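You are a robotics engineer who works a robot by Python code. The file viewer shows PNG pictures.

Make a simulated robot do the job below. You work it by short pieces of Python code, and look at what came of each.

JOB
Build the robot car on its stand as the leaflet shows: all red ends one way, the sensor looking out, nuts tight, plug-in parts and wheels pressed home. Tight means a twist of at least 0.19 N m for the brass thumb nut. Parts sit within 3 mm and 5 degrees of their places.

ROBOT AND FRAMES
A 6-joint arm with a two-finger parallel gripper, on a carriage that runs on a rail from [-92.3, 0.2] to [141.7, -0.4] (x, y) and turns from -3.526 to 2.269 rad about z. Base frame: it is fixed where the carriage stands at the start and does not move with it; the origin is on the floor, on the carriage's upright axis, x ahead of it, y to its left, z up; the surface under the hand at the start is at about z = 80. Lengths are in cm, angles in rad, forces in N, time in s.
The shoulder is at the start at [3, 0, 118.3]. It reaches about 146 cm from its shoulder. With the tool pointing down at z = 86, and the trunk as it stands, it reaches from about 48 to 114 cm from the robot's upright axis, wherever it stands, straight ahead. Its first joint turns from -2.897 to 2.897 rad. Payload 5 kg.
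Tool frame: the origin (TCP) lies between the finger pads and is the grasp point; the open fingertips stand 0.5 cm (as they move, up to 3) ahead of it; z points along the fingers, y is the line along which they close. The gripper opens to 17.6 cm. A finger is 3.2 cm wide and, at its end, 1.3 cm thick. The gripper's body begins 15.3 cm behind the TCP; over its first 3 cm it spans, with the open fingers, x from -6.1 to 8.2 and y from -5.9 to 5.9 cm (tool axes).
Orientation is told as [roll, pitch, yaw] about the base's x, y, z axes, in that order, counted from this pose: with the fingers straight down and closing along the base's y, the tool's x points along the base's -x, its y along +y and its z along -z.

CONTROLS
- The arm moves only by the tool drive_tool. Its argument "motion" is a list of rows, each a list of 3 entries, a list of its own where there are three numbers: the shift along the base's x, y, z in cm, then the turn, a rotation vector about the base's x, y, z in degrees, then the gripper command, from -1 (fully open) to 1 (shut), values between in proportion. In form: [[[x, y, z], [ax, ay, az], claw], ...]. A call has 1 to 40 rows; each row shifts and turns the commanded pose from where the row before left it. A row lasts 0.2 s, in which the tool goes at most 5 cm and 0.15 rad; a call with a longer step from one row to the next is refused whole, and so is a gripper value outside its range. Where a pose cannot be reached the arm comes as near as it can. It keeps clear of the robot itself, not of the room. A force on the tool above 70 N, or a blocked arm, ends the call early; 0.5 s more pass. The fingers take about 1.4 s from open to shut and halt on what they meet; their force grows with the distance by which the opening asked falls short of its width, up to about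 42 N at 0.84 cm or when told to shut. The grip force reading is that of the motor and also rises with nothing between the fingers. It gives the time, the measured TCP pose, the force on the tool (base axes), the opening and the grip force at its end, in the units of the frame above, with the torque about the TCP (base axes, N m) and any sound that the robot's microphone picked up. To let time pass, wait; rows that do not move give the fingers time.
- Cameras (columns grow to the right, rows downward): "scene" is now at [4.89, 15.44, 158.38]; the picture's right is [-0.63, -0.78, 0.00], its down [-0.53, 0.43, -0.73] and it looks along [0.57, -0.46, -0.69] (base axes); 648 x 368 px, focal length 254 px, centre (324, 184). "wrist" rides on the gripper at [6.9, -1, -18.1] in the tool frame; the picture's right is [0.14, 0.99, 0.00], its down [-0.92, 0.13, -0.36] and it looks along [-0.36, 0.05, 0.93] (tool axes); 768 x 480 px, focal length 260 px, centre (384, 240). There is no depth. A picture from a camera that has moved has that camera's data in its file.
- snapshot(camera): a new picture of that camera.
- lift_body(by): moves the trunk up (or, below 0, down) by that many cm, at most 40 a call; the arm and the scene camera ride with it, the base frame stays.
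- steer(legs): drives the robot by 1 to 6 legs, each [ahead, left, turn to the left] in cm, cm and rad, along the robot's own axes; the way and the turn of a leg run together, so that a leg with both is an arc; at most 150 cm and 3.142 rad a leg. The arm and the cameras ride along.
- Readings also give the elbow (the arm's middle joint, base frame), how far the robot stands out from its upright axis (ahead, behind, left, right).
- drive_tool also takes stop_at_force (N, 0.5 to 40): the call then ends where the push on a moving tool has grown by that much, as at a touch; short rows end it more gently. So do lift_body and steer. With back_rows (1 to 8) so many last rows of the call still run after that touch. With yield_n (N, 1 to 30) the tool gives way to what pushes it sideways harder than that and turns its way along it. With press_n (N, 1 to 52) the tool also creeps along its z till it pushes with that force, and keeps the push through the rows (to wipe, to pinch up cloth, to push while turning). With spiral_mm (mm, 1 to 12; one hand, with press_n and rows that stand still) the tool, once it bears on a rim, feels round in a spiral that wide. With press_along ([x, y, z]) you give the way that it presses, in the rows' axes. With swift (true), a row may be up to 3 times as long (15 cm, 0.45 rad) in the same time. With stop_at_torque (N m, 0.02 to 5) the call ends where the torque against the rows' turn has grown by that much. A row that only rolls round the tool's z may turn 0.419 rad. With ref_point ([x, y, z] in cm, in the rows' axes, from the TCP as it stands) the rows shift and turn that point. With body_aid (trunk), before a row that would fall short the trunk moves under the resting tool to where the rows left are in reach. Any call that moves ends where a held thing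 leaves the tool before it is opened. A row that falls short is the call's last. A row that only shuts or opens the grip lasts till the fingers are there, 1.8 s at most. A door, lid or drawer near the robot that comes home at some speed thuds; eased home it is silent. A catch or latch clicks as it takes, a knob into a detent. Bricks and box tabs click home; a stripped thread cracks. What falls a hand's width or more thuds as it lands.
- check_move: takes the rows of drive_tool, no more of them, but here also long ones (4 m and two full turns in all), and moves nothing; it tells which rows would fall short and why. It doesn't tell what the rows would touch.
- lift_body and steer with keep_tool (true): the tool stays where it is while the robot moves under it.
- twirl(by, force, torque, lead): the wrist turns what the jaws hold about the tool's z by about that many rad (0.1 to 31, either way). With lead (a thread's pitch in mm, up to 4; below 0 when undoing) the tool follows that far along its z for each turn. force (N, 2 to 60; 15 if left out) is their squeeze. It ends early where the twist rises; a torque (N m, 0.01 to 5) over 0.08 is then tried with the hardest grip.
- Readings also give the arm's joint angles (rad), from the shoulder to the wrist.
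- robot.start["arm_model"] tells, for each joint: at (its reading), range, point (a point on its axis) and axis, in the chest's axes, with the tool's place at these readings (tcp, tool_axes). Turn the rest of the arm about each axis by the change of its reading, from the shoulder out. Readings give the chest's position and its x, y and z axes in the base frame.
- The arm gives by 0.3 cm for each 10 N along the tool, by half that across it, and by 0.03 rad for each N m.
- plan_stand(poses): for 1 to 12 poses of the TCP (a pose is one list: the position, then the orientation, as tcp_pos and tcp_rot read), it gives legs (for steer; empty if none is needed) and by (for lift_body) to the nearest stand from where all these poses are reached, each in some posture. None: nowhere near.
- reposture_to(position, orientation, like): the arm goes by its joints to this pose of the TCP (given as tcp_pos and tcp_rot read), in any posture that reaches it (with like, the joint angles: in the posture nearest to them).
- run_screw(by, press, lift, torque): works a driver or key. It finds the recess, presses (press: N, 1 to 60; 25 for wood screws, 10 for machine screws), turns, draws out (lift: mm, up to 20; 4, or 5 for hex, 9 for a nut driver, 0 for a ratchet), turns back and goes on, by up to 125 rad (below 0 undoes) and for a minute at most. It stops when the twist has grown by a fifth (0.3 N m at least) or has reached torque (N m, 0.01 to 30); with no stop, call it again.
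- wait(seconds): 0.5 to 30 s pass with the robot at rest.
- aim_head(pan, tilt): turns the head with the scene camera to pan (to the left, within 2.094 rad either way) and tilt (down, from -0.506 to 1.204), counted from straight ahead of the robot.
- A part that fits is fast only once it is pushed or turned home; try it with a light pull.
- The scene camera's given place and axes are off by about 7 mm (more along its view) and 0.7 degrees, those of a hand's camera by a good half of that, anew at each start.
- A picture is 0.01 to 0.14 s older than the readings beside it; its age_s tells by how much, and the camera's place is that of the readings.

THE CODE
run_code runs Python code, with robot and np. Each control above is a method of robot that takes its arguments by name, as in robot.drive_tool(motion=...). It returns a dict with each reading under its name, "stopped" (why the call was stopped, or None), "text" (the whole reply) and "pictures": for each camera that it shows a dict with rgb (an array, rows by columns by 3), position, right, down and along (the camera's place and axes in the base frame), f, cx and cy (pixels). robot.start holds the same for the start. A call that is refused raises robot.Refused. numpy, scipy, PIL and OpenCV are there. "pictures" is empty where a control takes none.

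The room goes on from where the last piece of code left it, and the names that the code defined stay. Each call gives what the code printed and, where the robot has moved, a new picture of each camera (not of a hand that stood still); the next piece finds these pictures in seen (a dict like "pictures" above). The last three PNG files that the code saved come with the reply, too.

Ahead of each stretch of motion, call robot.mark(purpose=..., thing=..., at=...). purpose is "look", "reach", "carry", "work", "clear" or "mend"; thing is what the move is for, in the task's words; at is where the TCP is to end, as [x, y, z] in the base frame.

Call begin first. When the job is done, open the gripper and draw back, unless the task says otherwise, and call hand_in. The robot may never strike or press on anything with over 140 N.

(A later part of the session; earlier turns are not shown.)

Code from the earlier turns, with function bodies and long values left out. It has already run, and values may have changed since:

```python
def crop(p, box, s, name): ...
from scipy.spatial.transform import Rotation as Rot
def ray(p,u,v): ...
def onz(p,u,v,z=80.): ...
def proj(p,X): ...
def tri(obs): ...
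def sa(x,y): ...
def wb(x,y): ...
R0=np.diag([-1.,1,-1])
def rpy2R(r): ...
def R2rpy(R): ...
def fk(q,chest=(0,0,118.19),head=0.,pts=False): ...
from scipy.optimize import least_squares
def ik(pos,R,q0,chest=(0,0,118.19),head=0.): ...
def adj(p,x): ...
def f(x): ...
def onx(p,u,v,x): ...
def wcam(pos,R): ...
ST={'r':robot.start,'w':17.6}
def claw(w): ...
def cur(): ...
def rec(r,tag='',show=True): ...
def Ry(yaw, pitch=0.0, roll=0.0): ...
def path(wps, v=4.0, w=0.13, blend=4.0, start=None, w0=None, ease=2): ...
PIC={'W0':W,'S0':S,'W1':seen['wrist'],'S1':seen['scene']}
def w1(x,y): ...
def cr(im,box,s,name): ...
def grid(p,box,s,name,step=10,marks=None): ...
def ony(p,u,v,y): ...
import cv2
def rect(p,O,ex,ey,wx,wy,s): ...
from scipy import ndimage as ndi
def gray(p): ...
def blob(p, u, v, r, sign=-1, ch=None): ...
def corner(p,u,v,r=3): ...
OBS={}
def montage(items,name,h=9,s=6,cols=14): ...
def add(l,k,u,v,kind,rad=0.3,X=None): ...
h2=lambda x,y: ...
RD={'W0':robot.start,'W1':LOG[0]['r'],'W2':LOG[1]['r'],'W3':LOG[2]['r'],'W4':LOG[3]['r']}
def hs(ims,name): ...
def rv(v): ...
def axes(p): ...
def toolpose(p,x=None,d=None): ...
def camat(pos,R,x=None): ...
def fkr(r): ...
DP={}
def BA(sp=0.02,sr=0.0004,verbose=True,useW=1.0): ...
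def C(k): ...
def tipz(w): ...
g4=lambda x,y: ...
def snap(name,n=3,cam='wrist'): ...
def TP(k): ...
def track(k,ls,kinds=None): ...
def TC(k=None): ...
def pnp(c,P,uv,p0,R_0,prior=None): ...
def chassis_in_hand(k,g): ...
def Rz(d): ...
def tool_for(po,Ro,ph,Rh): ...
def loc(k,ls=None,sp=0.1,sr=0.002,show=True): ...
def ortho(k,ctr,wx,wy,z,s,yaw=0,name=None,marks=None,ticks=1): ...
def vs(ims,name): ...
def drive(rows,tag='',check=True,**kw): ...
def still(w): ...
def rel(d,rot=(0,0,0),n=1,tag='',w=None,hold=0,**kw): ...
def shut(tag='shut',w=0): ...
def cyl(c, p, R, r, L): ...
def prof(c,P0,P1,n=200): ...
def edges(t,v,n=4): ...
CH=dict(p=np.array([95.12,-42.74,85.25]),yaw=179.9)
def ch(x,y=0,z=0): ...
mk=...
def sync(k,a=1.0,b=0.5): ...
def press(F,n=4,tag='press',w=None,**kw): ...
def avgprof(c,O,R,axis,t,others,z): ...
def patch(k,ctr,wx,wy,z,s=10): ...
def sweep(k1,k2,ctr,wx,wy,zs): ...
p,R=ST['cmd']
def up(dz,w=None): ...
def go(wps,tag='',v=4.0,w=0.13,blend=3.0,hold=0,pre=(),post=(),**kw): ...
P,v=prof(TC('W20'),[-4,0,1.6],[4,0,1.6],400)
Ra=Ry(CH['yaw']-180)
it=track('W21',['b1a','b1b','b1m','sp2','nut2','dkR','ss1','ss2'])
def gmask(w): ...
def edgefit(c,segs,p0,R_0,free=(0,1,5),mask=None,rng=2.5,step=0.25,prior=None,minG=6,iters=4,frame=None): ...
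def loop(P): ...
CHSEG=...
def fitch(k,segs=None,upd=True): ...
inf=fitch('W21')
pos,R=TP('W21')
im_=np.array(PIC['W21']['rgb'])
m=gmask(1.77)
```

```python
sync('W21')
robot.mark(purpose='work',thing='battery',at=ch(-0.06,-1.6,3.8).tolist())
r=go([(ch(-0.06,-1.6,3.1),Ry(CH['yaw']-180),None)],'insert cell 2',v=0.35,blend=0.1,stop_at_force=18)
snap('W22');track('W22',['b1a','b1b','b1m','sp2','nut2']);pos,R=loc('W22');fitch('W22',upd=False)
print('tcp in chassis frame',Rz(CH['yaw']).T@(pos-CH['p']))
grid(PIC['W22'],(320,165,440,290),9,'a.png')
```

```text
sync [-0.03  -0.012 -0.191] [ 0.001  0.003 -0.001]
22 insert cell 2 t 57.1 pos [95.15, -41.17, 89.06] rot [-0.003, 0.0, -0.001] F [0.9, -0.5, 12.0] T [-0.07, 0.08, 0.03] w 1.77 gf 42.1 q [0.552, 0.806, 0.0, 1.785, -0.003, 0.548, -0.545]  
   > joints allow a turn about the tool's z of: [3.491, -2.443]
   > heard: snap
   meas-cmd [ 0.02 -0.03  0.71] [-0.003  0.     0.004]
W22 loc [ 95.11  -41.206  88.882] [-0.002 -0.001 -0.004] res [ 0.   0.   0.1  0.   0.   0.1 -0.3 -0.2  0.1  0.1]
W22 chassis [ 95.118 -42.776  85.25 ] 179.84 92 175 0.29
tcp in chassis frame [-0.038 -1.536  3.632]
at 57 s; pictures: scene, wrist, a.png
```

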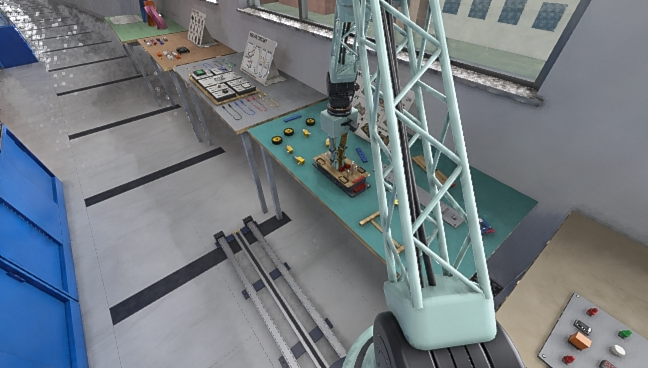

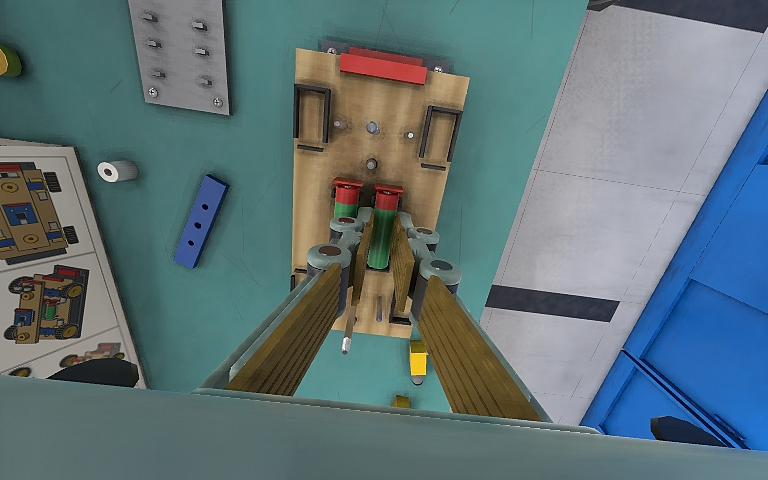

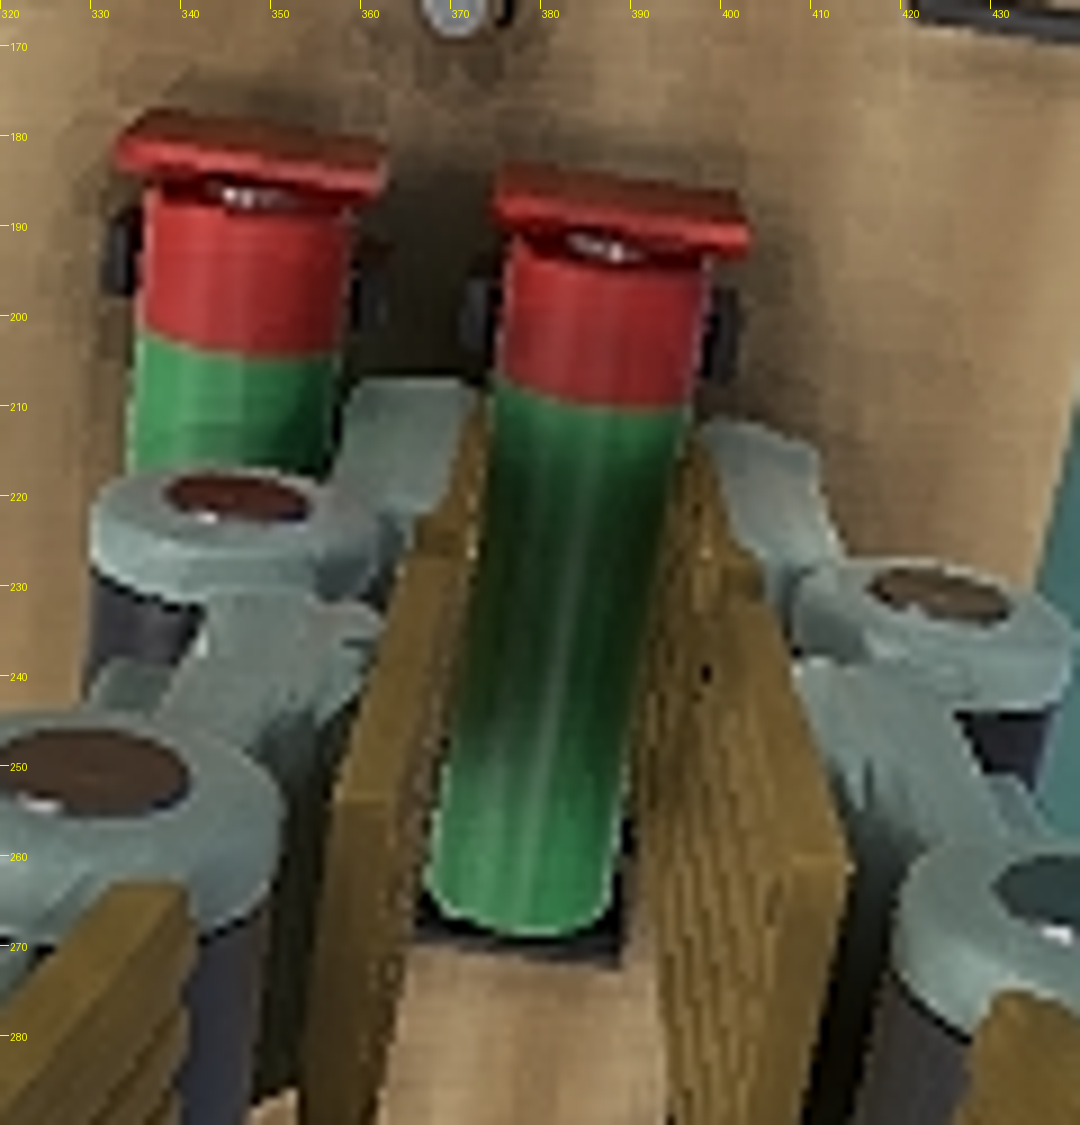

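```python
OBS.update({})
track('W19',['b1a','b1b','b1m']);loc('W19')
hs([ortho(k,(126,-48),36,40,82.1,25,0,ticks=2) for k in ['W1','W3']],'a.png')
hs([ortho('W19',(116.5,-53.5),10,10,82.05,70,0),grid(PIC['W19'],(185,135,275,225),8,None)],'b.png')
```

```text
W19 loc [114.069 -65.253  83.31 ] [-0.    -0.001  3.064] res [-0.2  0.   0.1 -0.1  0.   0.1]
at 57 s; pictures: a.png, b.png
```

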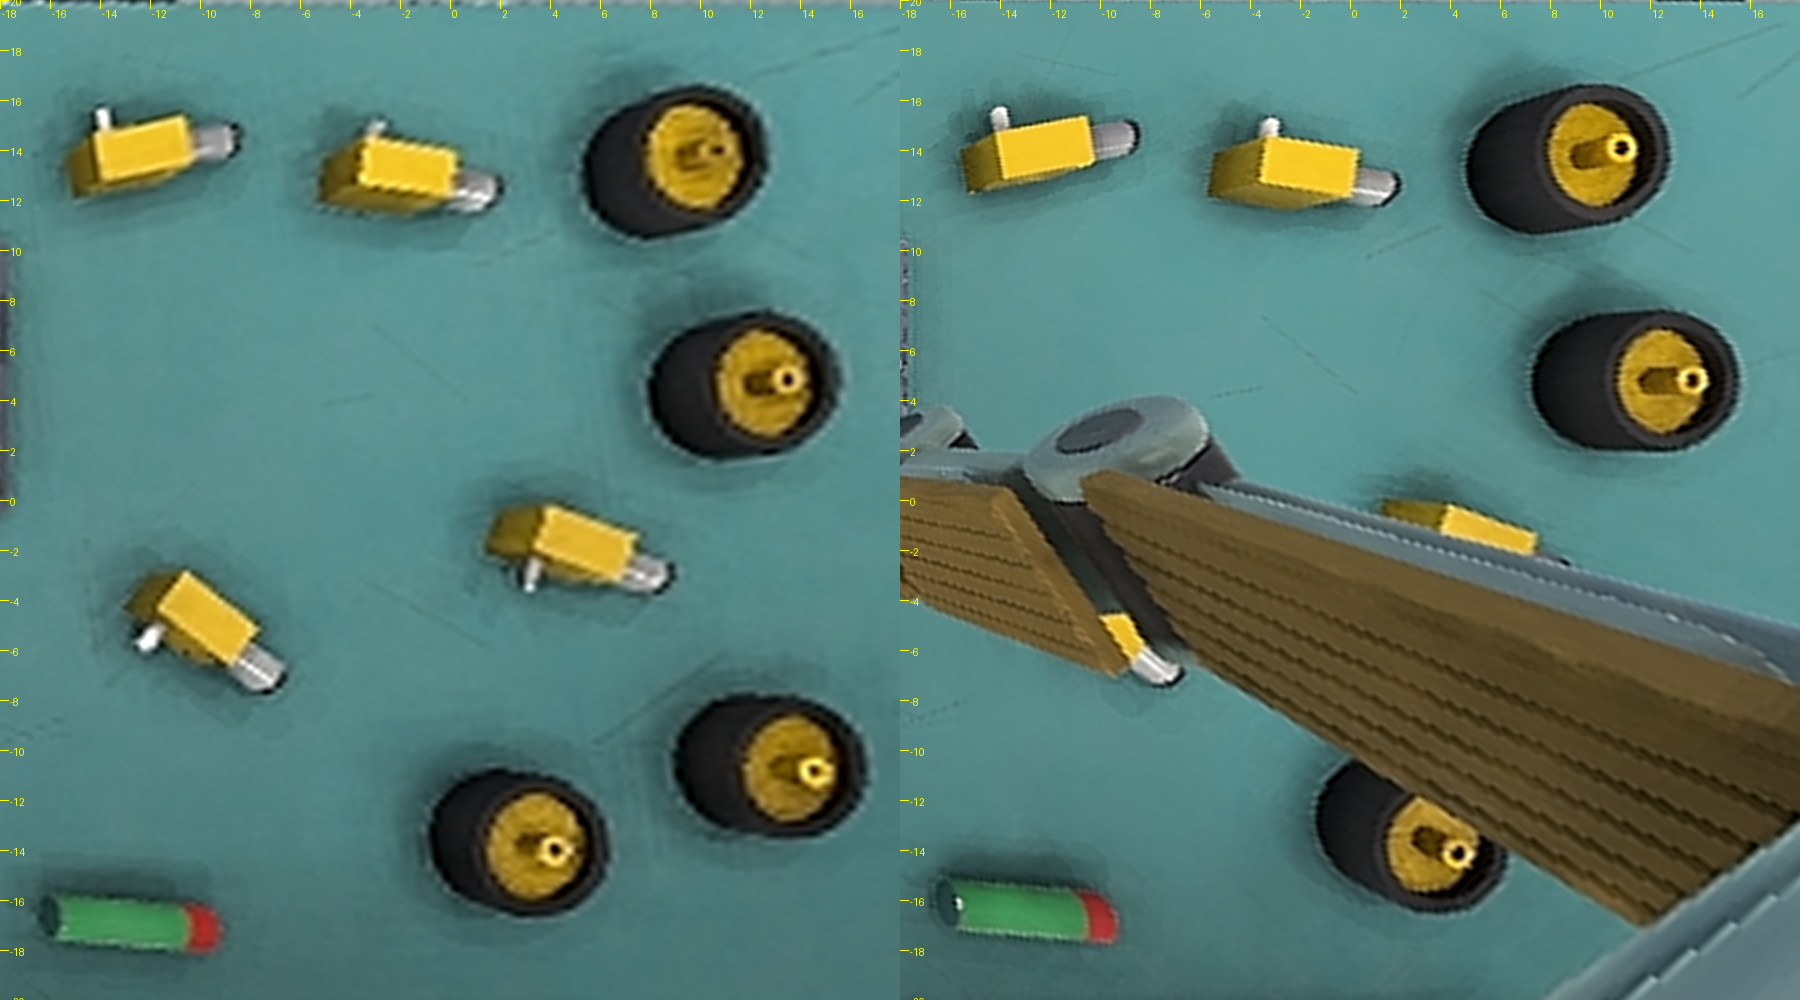

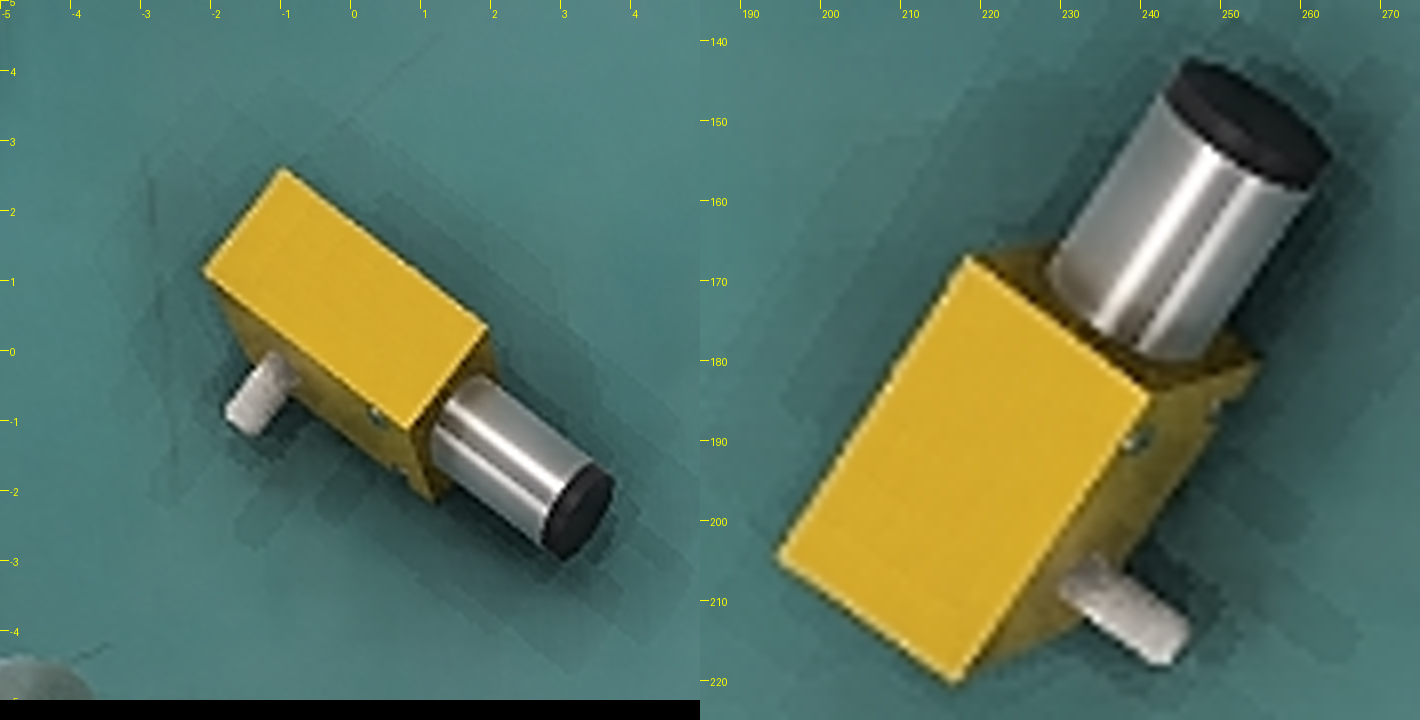

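```python
def rectseg(L,Wd,z=0,m=0.15): return [((-L/2+m,-Wd/2,z),(L/2-m,-Wd/2,z)),((-L/2+m,Wd/2,z),(L/2-m,Wd/2,z)),((-L/2,-Wd/2+m,z),(-L/2,Wd/2-m,z)),((L/2,-Wd/2+m,z),(L/2,Wd/2-m,z))]
def yawof(R): return np.degrees(np.arctan2(R[1,0],R[0,0]))
MOT={1:(113.7,-33.9,12),2:(124.3,-34.7,-8),3:(116.4,-52.8,-38),4:(131.4,-49.7,-19)}
for z in (81.9,82.05,82.2):
  for k in ['W1','W19']:
    p,R,inf=edgefit(C(k),rectseg(3.7,1.85),np.array([*MOT[3][:2],z]),Rz(MOT[3][2]),step=0.1,rng=2);print(z,k,p,round(yawof(R),1),inf['med'])
for m,ks in [(1,['W1','W3','W21','W22']),(2,['W1','W3']),(4,['W1'])]:
  for k in ks:
    p,R,inf=edgefit(C(k),rectseg(3.7,1.85),np.array([*MOT[m][:2],82.05]),Rz(MOT[m][2]),step=0.1,rng=1.8);print(m,k,p,round(yawof(R),1),inf['med'])
c=C('W19');g=lambda x,y:(185+(x-700)/8,135+y/8)
cs=[onz(c,*g(*a),82.05) for a in [(968,254),(1150,398),(955,686),(776,555)]];print([np.linalg.norm(cs[i]-cs[i-1]) for i in range(4)])
o,d=ray(c,*g(1262,357));t=((cs[1]-o)[:2]@d[:2])/(d[:2]@d[:2]);print('bottom corner',o+t*d)
```

```text
81.9 W1 [116.435 -52.732  81.9  ] -38.0 0.2
81.9 W19 [116.389 -52.701  81.9  ] -37.7 0.28
82.05 W1 [116.335 -52.73   82.05 ] -38.0 0.12
82.05 W19 [116.436 -52.774  82.05 ] -37.9 0.22
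82.2 W1 [116.234 -52.728  82.2  ] -38.0 0.1
82.2 W19 [116.468 -52.871  82.2  ] -37.8 0.2
1 W1 [113.768 -33.932  82.05 ] 12.2 0.1
1 W3 [113.845 -33.86   82.05 ] 10.9 0.2
1 W21 [113.803 -33.902  82.05 ] 10.9 0.2
1 W22 [113.774 -34.013  82.05 ] 10.2 0.1
2 W1 [124.359 -34.662  82.05 ] -9.0 0.1
2 W3 [124.414 -34.618  82.05 ] -8.6 0.2
4 W1 [131.451 -49.702  82.05 ] -19.4 0.1
[np.float64(3.694344204149475), np.float64(1.8816302868256025), np.float64(3.694647404279273), np.float64(1.8997030361295193)]
bottom corner [117.334 -54.618  79.779]
at 57 s; pictures: none, as the robot has not moved
```

```python
ZT=79.82
MOT={1:(113.83,-33.9,10.8),2:(124.43,-34.64,-8.8),3:(116.41,-52.75,-37.9),4:(131.5,-49.7,-19.4)}
def mgrip(m): x,y,h=MOT[m];return np.array([x,y,ZT+3.82])+2.05*Rz(h)[:,0]
Z=np.array([0,0,1.])
robot.mark(purpose='clear',thing='battery',at=ch(0,-1.6,11).tolist())
p=ST['cmd'][0]
r=go([(p+[0,0.08,3],None,2.3),(p+[1,1.2,8.5],None,3.0)],'release',pre=[up(0.45),still(2.15)],blend=1.5)
robot.mark(purpose='reach',thing='motor',at=mgrip(1).tolist())
g=mgrip(1)
r=go([([110,-35,96.5],Ry(MOT[1][2]),3.4),(g+6*Z,None,None),(g,None,None)],'to motor 1')
snap('W23')
def inhand_motor(k,x=2.05,z=1.62,flip=False,y=0):
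    p,R,inf=edgefit(TC(k),rectseg(3.7,1.9),np.array([x,y,z]),R0.copy(),step=0.1,rng=2.5,mask=None)
    print(k,'motor top in hand',p,round(float(np.degrees(Rot.from_matrix(R@R0).as_rotvec()[2])),2),inf['n'],inf['med']);return p,R,inf
p,R,inf=inhand_motor('W23')
grid(PIC['W23'],(330,165,440,290),8,'a.png',marks=[proj(TC(),np.array([[-1.85,-.95,0],[1.85,-.95,0],[1.85,.95,0],[-1.85,.95,0],[-1.85,-.95,0]])@R.T+p)])
```

```text
23 release t 59.5 pos [96.16, -39.95, 97.01] rot [-0.004, -0.002, -0.003] F [0.7, -0.4, -0.5] T [-0.04, 0.03, 0.02] w 2.99 gf 0.1 q [0.531, 0.714, 0.0, 1.761, -0.005, 0.661, -0.524]  
   > joints allow a turn about the tool's z of: [3.491, -2.443]
   meas-cmd [ 0.03 -0.01  0.16] [-0.004 -0.002  0.002]
24 to motor 1 t 62.0 pos [115.91, -33.26, 83.88] rot [0.001, 0.001, 0.19] F [0.5, 0.8, 0.6] T [-0.04, -0.01, 0.02] w 3.3 gf 0.1 q [0.365, 1.03, 0.0, 1.347, 0.0, 0.766, -0.553]  
   > joints allow a turn about the tool's z of: [3.491, -2.443]
   meas-cmd [0.07 0.26 0.24] [0.001 0.001 0.002]
W23 motor top in hand [ 2.102 -0.183  1.62 ] 0.41 98 0.1
at 62 s; pictures: scene, wrist, a.png
```

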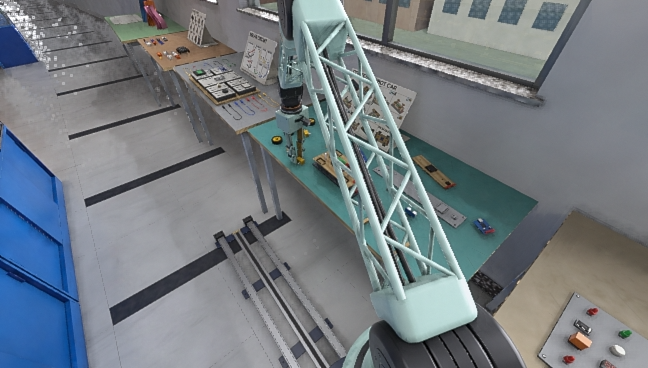

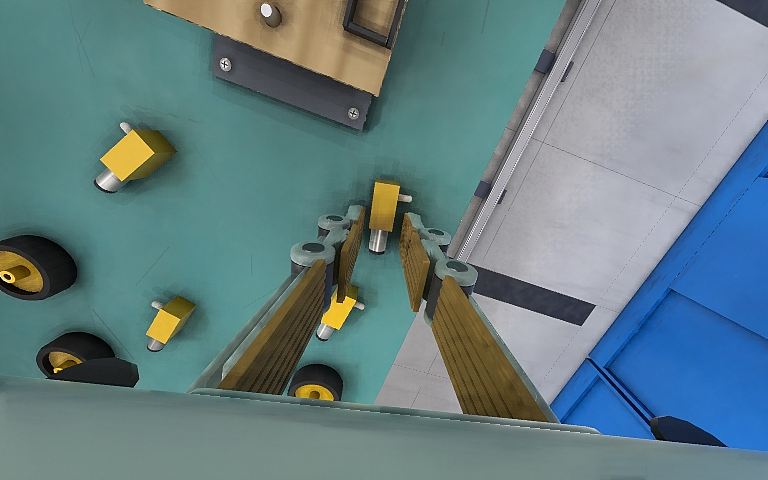

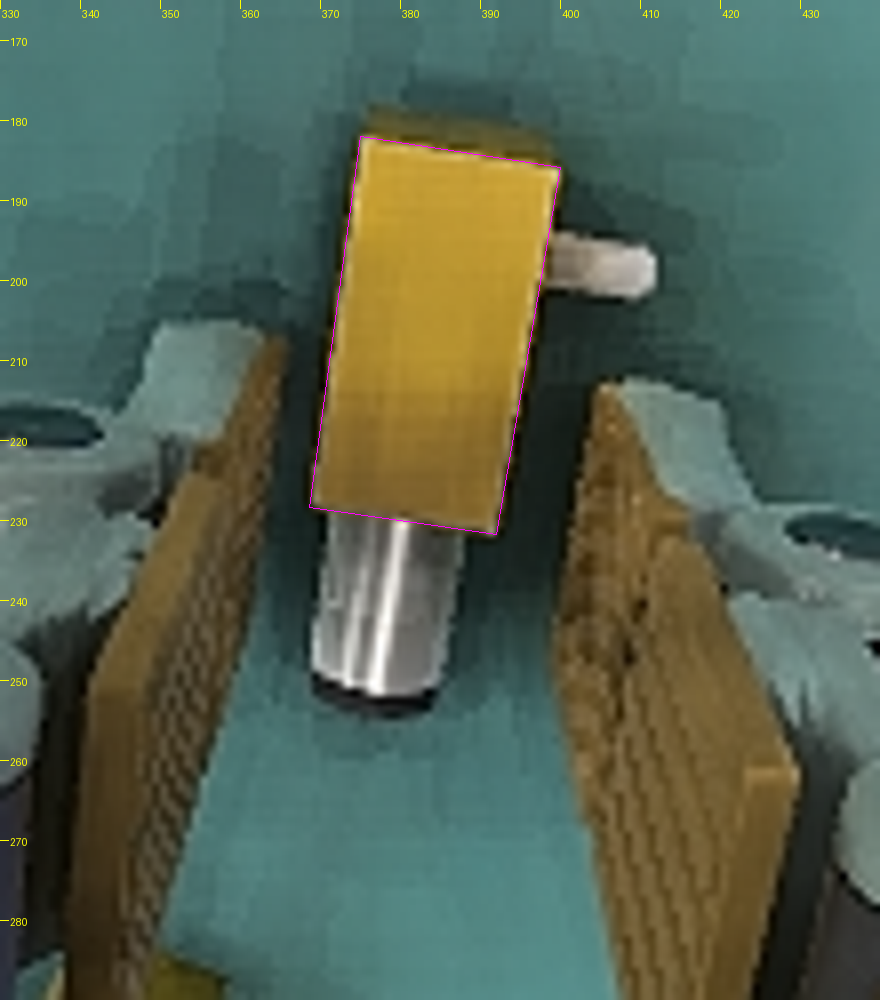

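```python
def soft(a=0.4):
    p,R=ST['cmd'];ST['cmd']=(p+a*(np.array(ST['r']['tcp_pos'])-p),R)
def tmove(dx=0,dy=0,dz=0,w=None,dyaw=0):
    d=ST['cmd'][1]@np.array([dx,dy,dz],float);return [d.tolist(),[0,0,dyaw],claw(ST['w'] if w is None else w)]
def ztcp(k): return (RD[k]['tcp_pos'][2]+toolpose(PIC[k])[0][2])/2
soft(0.7)
r=drive([tmove(0,-0.18,0.18,2.7),still(0)],'grip motor 1');snap('W24')
mh=inhand_motor('W24',z=ztcp('W24')-82.02)
def motor_target(sx,sy,mh,dz):
    # pocket at chassis (7.5 sx, 4.9 sy); can toward the middle; dz: height of the motor's underside over the chassis
    Ro=Rz(CH['yaw']+(180 if sx>0 else 0));return tool_for(ch(7.5*sx,4.9*sy,2.2+dz),Ro,mh[0],mh[1])
pt,Rt_=motor_target(1,-1,mh,1.2);print(pt,R2rpy(Rt_))
robot.mark(purpose='carry',thing='motor',at=(pt-1.2*Z).tolist())
p=ST['cmd'][0]
r=go([(p+[0,0,9],None,None),([104,-34.5,95.5],Rt_,None),(pt+[0,0.3,5],None,None),(pt,None,None)],'motor 1 over pocket',blend=2.5)
snap('W25')
def locch(k,segs=None,ls=None):
    # tool pose from the chassis edges, with the readings as a prior; the chassis counts as fixed
    c=C(k) if k in DP else dict(camat(*toolpose(PIC[k])),rgb=PIC[k]['rgb'])
    p,R,inf=edgefit(c,segs or CHSEG,CH['p'].copy(),Rz(CH['yaw']),free=range(6),mask=gmask(RD[k]['width']),prior=[.1,.1,.1,.002,.002,.003],rng=3)
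    pos,Rt=toolpose(PIC[k],None,DP.get(k));Q=Rz(CH['yaw'])@R.T
    pos2=CH['p']+Q@(pos-p);R2=Q@Rt;pos0,R0_=toolpose(PIC[k])
    DP[k]=np.r_[pos2-pos0,Rot.from_matrix(R2@R0_.T).as_rotvec()]
    print(k,'locch',pos2,R2rpy(R2),inf['n'],inf['med']);return pos2,R2
def inch(X): return Rz(CH['yaw']).T@(np.asarray(X)-CH['p'])
CH['p']=np.array([95.10,-42.745,85.25]);CH['yaw']=179.8
pos,R=locch('W25');mh=inhand_motor('W25',z=mh[0][2]);print('motor top in chassis',inch(pos+R@mh[0]),yawof(R@mh[1])-CH['yaw'])
grid(PIC['W25'],(250,100,480,330),5,'a.png')
```

```text
25 grip motor 1 t 62.7 pos [115.85, -33.5, 83.62] rot [0.001, 0.001, 0.19] F [-0.6, 0.3, 2.7] T [0.0, 0.06, -0.03] w 1.86 gf 41.8 q [0.367, 1.033, 0.0, 1.344, 0.0, 0.768, -0.555]  
   > joints allow a turn about the tool's z of: [3.491, -2.443]
   meas-cmd [-0.07  0.01 -0.01] [0.001 0.001 0.002]
W24 motor top in hand [2.021 0.016 1.587] -1.05 92 0.19
[ 89.608 -37.87   90.237] [ 0.     0.    -0.023]
26 motor 1 over pocket t 65.8 pos [89.54, -37.87, 90.16] rot [0.0, 0.0, -0.02] F [-0.3, 1.2, -0.5] T [-0.03, -0.01, -0.04] w 1.86 gf 41.6 q [0.555, 0.735, 0.0, 1.941, 0.002, 0.464, -0.536]  
   > joints allow a turn about the tool's z of: [3.491, -2.443]
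   meas-cmd [-0.07 -0.   -0.08] [-0.     0.     0.003]
W25 locch [ 89.536 -37.934  90.177] [ 0.001  0.002 -0.02 ] 86 0.1
W25 motor top in hand [2.019 0.005 1.587] -0.39 91 0.18
motor top in chassis [ 7.602 -4.832  3.344] -180.58017103747906
at 66 s; pictures: scene, wrist, a.png
```

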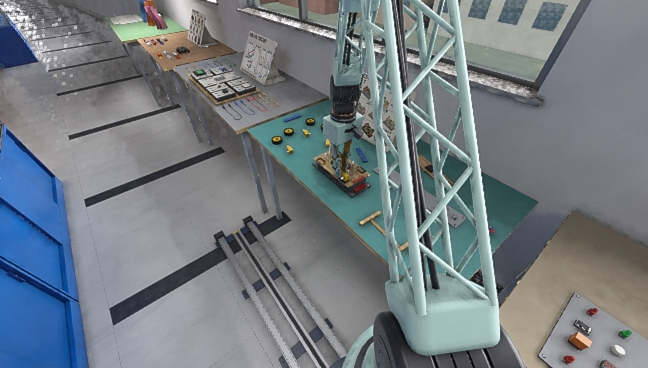

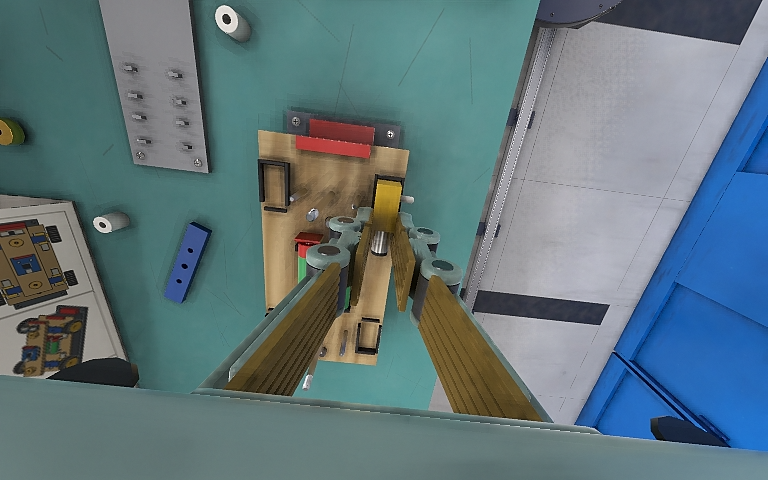

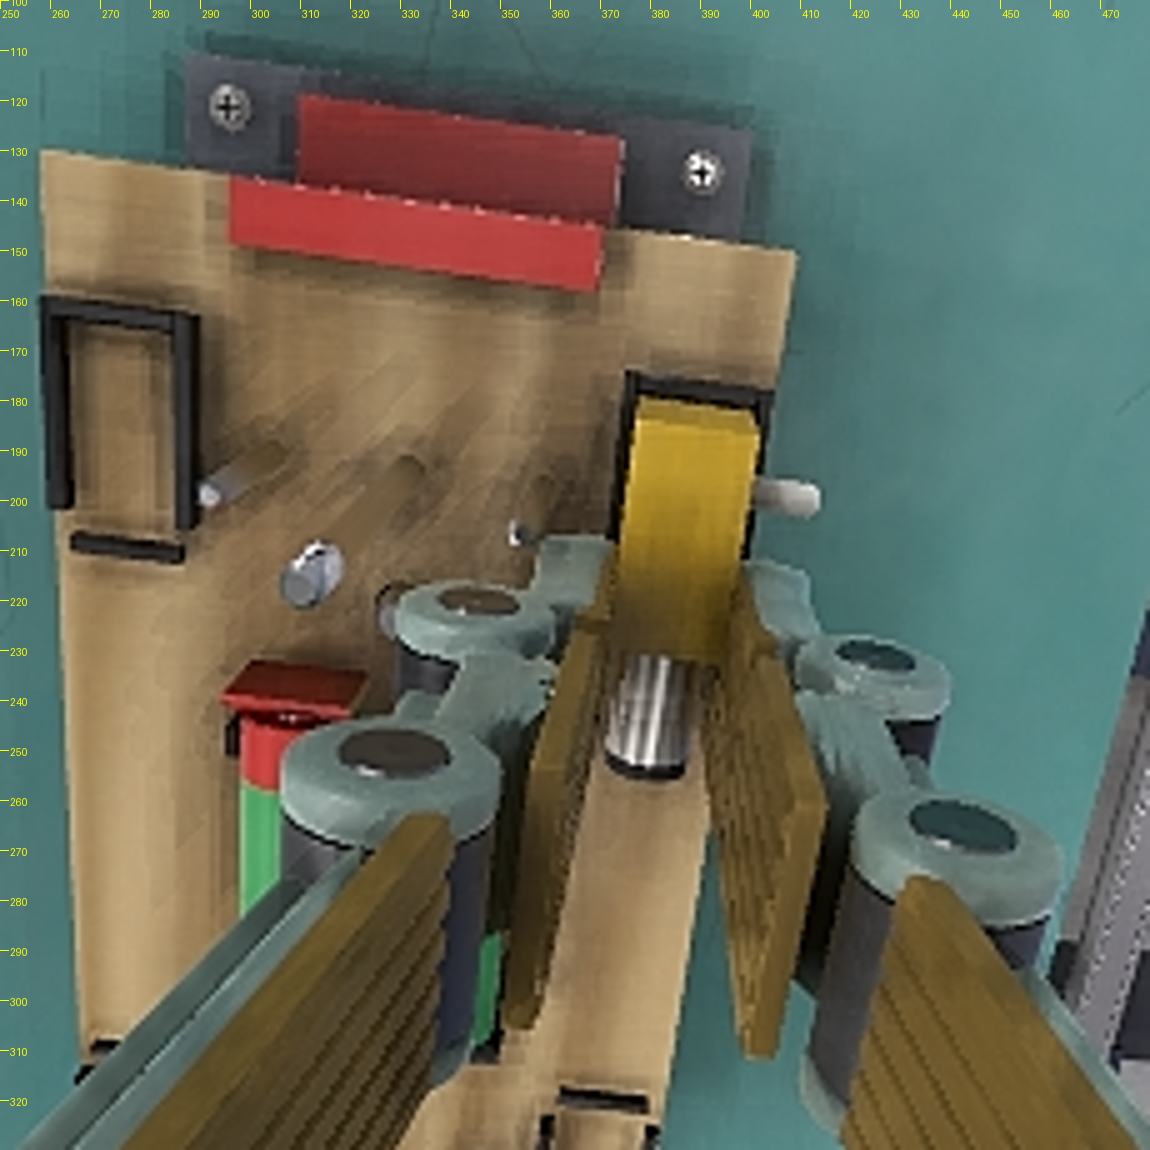

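```python
def place_motor(k,sx,sy,mh,F=12):
    sync(k)
    mh=(np.array([mh[0][0],0,mh[0][2]]),R0)
    pt,Rt_=motor_target(sx,sy,mh,0)
    r=go([(pt+0.9*Z,Rt_,None),(pt-0.45*Z,None,None)],'seat motor',v=0.3,blend=0.05,stop_at_force=F)
    k2=k+'b';snap(k2);pos,R=locch(k2);m2=inhand_motor(k2,x=mh[0][0],z=mh[0][2]);print('motor top in chassis',inch(pos+R@m2[0]),yawof(R@R0)-CH['yaw'])
    grid(PIC[k2],(320,150,450,280),8,'a.png')
place_motor('W25',1,-1,mh)
```

```text
sync [-0.072 -0.064 -0.06 ] [0.001 0.002 0.003]
27 seat motor t 67.9 pos [89.62, -37.85, 89.21] rot [0.001, 0.002, -0.006] F [-0.5, -0.3, 1.5] T [0.0, 0.06, 0.01] w 1.86 gf 41.6 q [0.553, 0.75, 0.0, 1.939, -0.003, 0.456, -0.543] STOP stopped in row 8: the force on the tool changed by as much as was asked; the commanded pose now lies on the row's line, as far along as the tool got
   > joints allow a turn about the tool's z of: [3.491, -2.443]
   > stopped in row 8: the force on the tool changed by as much as was asked; the commanded pose now lies on the row's line, as far along as the tool got
   meas-cmd [-0.02 -0.02  0.  ] [ 0.001  0.002 -0.003]
W25b locch [ 89.622 -37.835  89.098] [ 0.     0.006 -0.005] 90 0.11
W25b motor top in hand [2.021 0.004 1.587] -0.21 92 0.12
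motor top in chassis [ 7.525 -4.898  2.273] -180.08408087170287
at 68 s; pictures: scene, wrist, a.png
```

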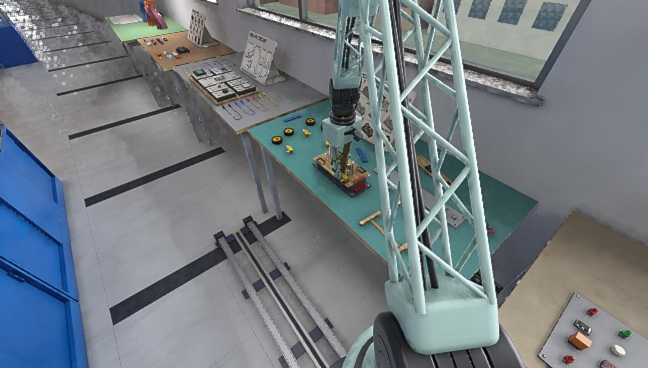

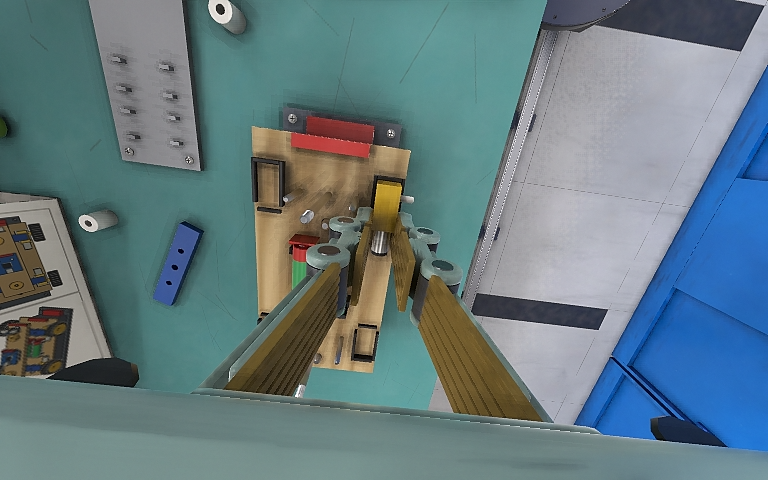

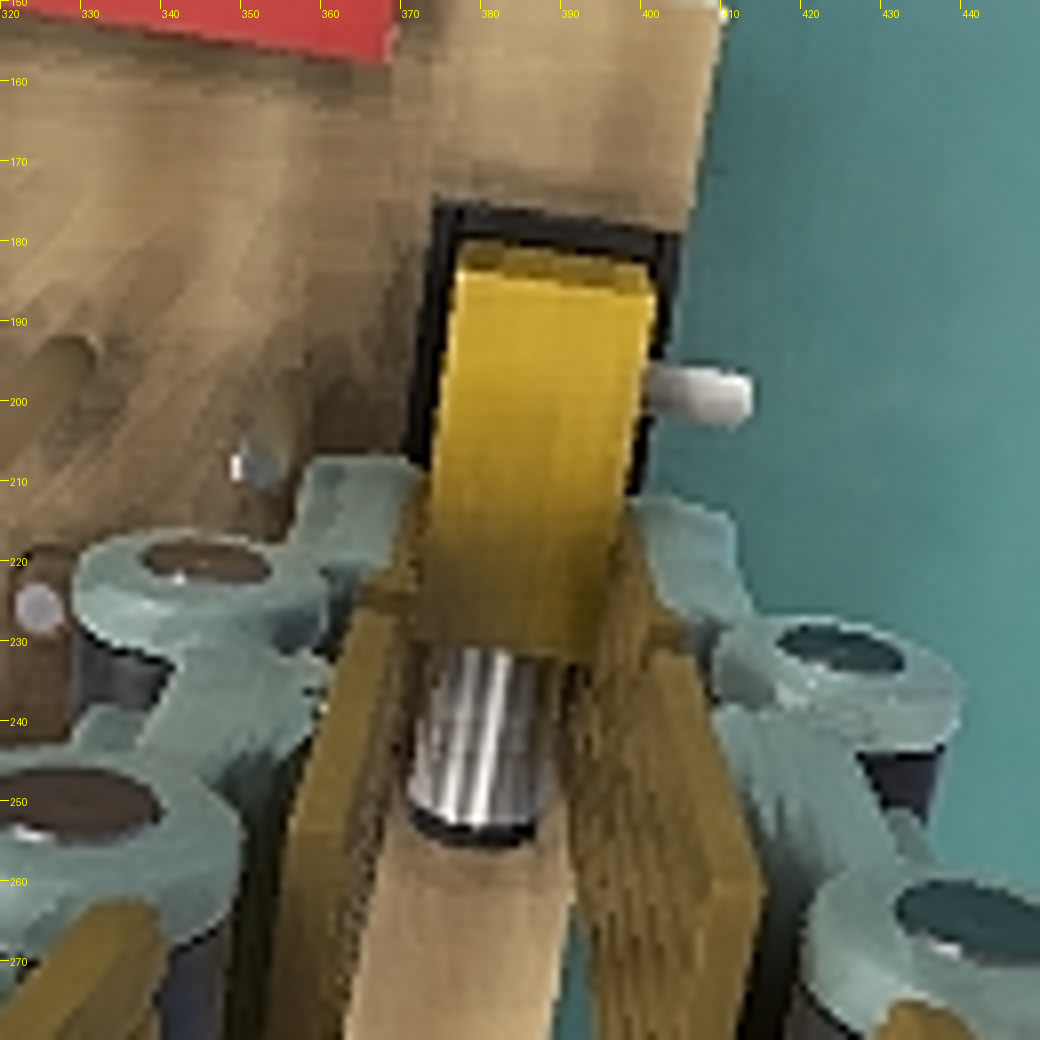

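```python
sync('W25b',a=0.7)
robot.mark(purpose='clear',thing='motor',at=(ST['cmd'][0]+8*Z).tolist())
p=ST['cmd'][0]
r=go([(p+[0,0.1,4],None,2.7),(p+[1.5,0,8.3],None,3.2)],'release',pre=[still(2.5)],blend=1.5);soft(0.3)
def reach_motor(m,k,via):
    g=mgrip(m);robot.mark(purpose='reach',thing='motor',at=g.tolist())
    r=go([(via,Ry(MOT[m][2]),3.4),(g+6*Z,None,None),(g,None,None)],'to motor %d'%m);soft(0.4)
    snap(k);p,R,inf=inhand_motor(k,z=ztcp(k)-82.02)
    grid(PIC[k],(330,165,440,290),8,'a.png',marks=[proj(TC(),np.array([[-1.85,-.95,0],[1.85,-.95,0],[1.85,.95,0],[-1.85,.95,0],[-1.85,-.95,0]])@R.T+p)])
    return p,R
mp_=reach_motor(3,'W26',[112,-50,98])
```

```text
sync [-0.015 -0.009 -0.112] [ 0.     0.006 -0.002]
28 release t 70.2 pos [91.07, -38.0, 97.49] rot [-0.004, -0.001, -0.006] F [0.4, -1.1, -0.3] T [0.0, -0.02, 0.0] w 3.46 gf 0.1 q [0.543, 0.654, 0.0, 1.888, -0.005, 0.595, -0.532]  
   > joints allow a turn about the tool's z of: [3.491, -2.443]
   meas-cmd [-0.06 -0.17  0.06] [-0.004 -0.004 -0.002]
29 to motor 3 t 73.2 pos [118.18, -54.1, 83.67] rot [-0.001, -0.002, -0.662] F [-0.4, -0.1, -0.5] T [0.0, -0.05, 0.0] w 3.37 gf 0.0 q [0.543, 1.204, 0.0, 0.909, -0.002, 1.026, 0.122]  
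   > joints allow a turn about the tool's z of: [2.793, -3.142]
   meas-cmd [ 0.15 -0.09  0.03] [-0.002 -0.001 -0.001]
W26 motor top in hand [ 2.255 -0.002  1.701] -0.11 98 0.1
at 73 s; pictures: scene, wrist, a.png
```

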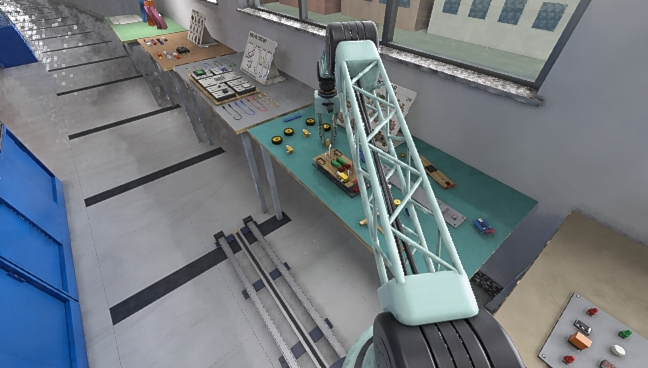

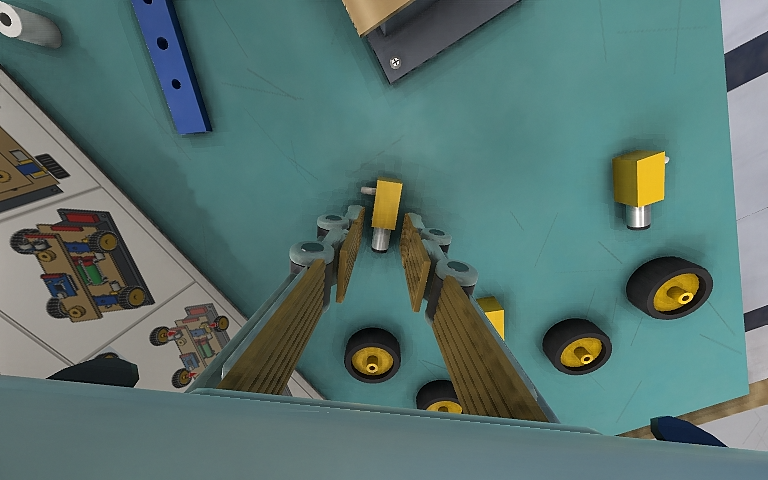

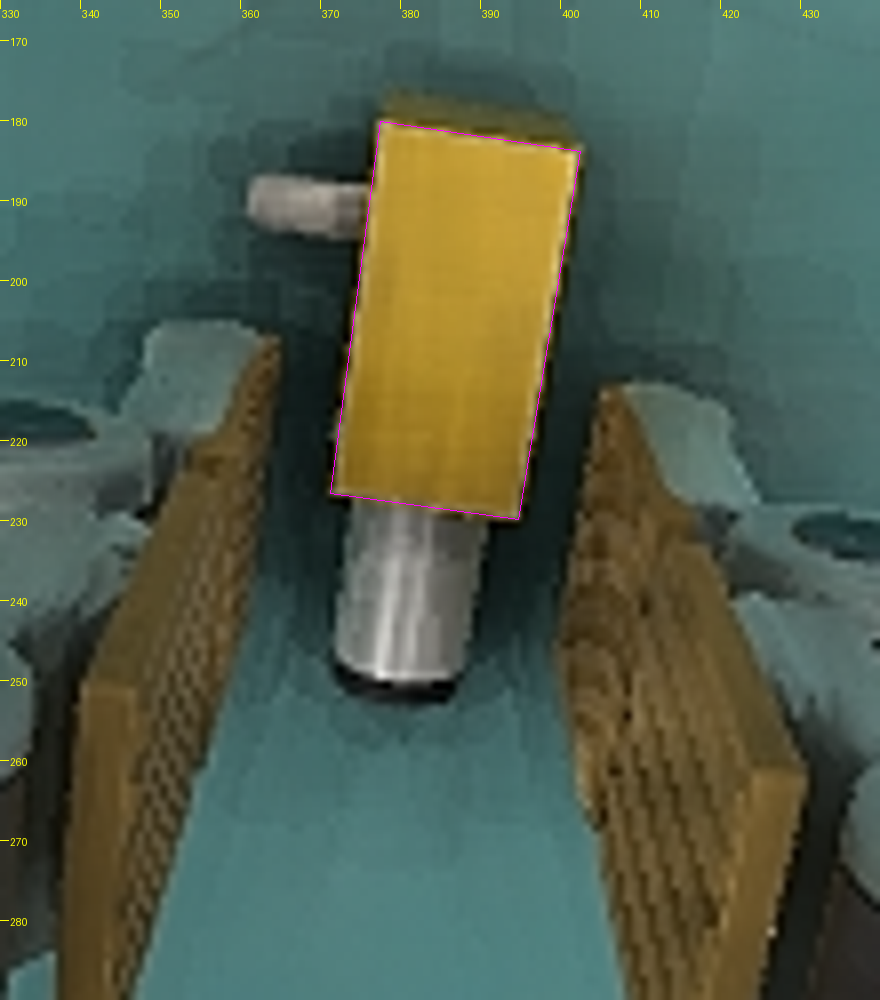

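```python
def grip_motor(mp_,k):
    p=mp_[0]
    r=drive([tmove(p[0]-2.05,p[1],p[2]-1.62,2.7),still(0)],'grip motor');snap(k)
    m=inhand_motor(k,z=(ztcp(k)-82.02+1.62)/2)
    return (np.array([m[0][0],0,m[0][2]]),R0)
def over_pocket(mh,sx,sy,k,via):
    pt,Rt_=motor_target(sx,sy,mh,1.2)
    robot.mark(purpose='carry',thing='motor',at=(pt-1.2*Z).tolist())
    p=ST['cmd'][0];out=Rz(CH['yaw'])@[0,sy*0.3,0]
    r=go([(p+[0,0,8],None,None)]+[(a,Rt_ if R is None else R,None) for a,R in via]+[(pt+out+5.5*Z,Rt_,None),(pt,None,None)],'motor over pocket',blend=2.5)
    snap(k);pos,R=locch(k);m=inhand_motor(k,x=mh[0][0],z=mh[0][2]);print('motor top in chassis',inch(pos+R@m[0]),yawof(R@R0)-CH['yaw'])
    grid(PIC[k],(270,100,500,330),5,'a.png');return m
mh=grip_motor(mp_,'W27')
mh=over_pocket(mh,1,1,'W28',[([104,-51,95.5],None)])
```

```text
30 grip motor t 73.8 pos [117.93, -53.89, 83.52] rot [-0.001, -0.004, -0.662] F [-0.7, 0.5, -0.3] T [-0.05, -0.03, 0.01] w 1.9 gf 41.5 q [0.541, 1.199, 0.0, 0.923, -0.002, 1.016, 0.122]  
   > joints allow a turn about the tool's z of: [2.793, -3.142]
   meas-cmd [ 0.    0.03 -0.05] [-0.003 -0.003 -0.001]
W27 motor top in hand [2.051 0.018 1.554] -0.32 95 0.19
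31 motor over pocket t 77.3 pos [89.38, -47.54, 90.24] rot [-0.001, -0.008, 0.0] F [0.0, -0.8, -0.1] T [-0.03, -0.03, 0.02] w 1.9 gf 41.3 q [0.663, 0.78, 0.0, 1.812, 0.009, 0.543, -0.668]  
   > joints allow a turn about the tool's z of: [3.665, -2.269]
   meas-cmd [-0.25  0.09  0.04] [-0.001 -0.008  0.003]
W28 locch [ 89.458 -47.53   90.215] [-0.004 -0.008 -0.   ] 73 0.19
W28 motor top in hand [2.05  0.014 1.554] -0.14 91 0.12
motor top in chassis [7.663 4.803 3.396] -179.8111369805663
at 77 s; pictures: scene, wrist, a.png
```

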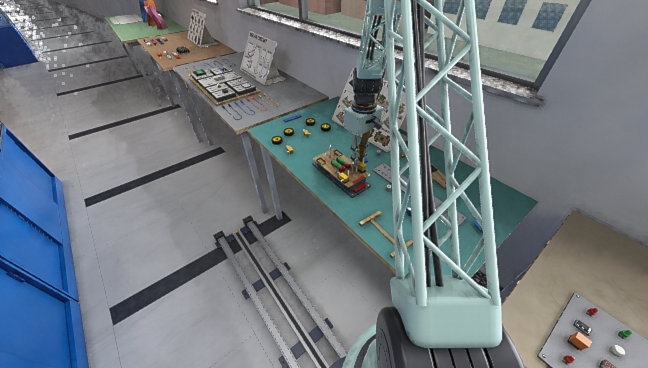

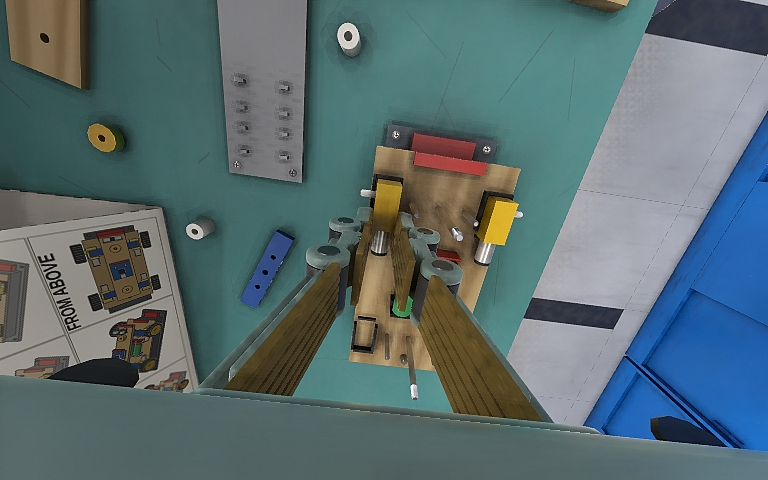

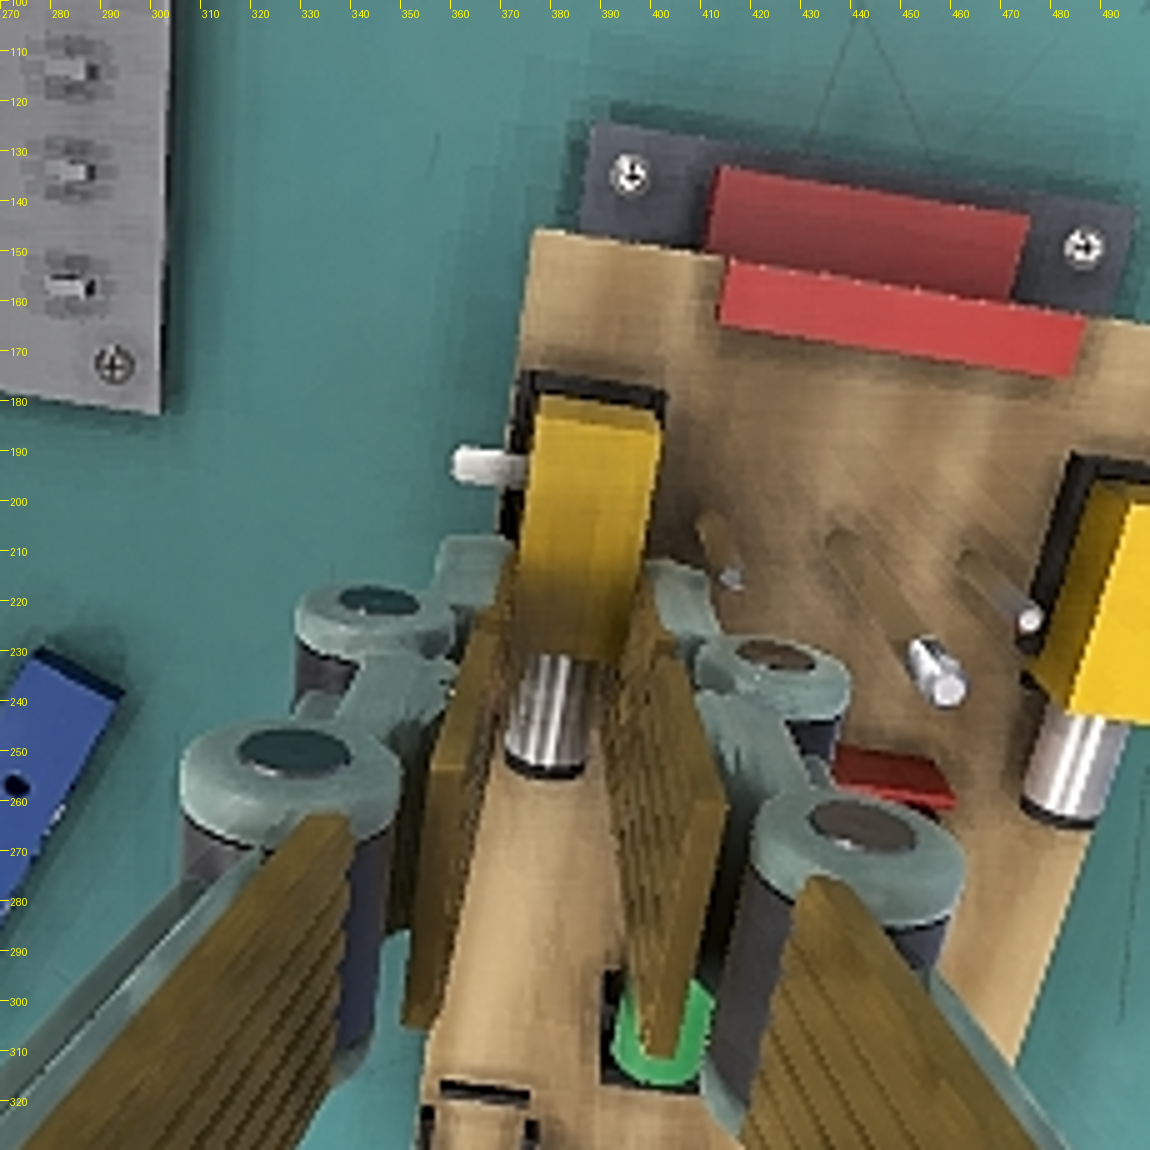

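```python
place_motor('W28',1,1,mh,F=7)
```

```text
sync [-0.177  0.096  0.011] [-0.004 -0.008  0.003]
32 seat motor t 79.2 pos [89.7, -47.65, 89.01] rot [0.004, -0.003, 0.0] F [-0.3, 0.2, 0.9] T [-0.01, -0.01, -0.01] w 1.9 gf 41.5 q [0.663, 0.799, 0.0, 1.799, 0.009, 0.543, -0.668] STOP stopped in row 7: the force on the tool changed by as much as was asked; the commanded pose now lies on the row's line, as far along as the tool got
   > joints allow a turn about the tool's z of: [3.665, -2.269]
   > stopped in row 7: the force on the tool changed by as much as was asked; the commanded pose now lies on the row's line, as far along as the tool got
   meas-cmd [ 0.07 -0.02  0.  ] [ 0.004 -0.003  0.003]
W28b locch [ 89.668 -47.68   89.005] [ 0.005  0.001 -0.003] 65 0.1
W28b motor top in hand [2.052 0.016 1.554] -0.11 88 0.15
motor top in chassis [7.469 4.93  2.204] -179.997712035344
at 79 s; pictures: scene, wrist, a.png
```

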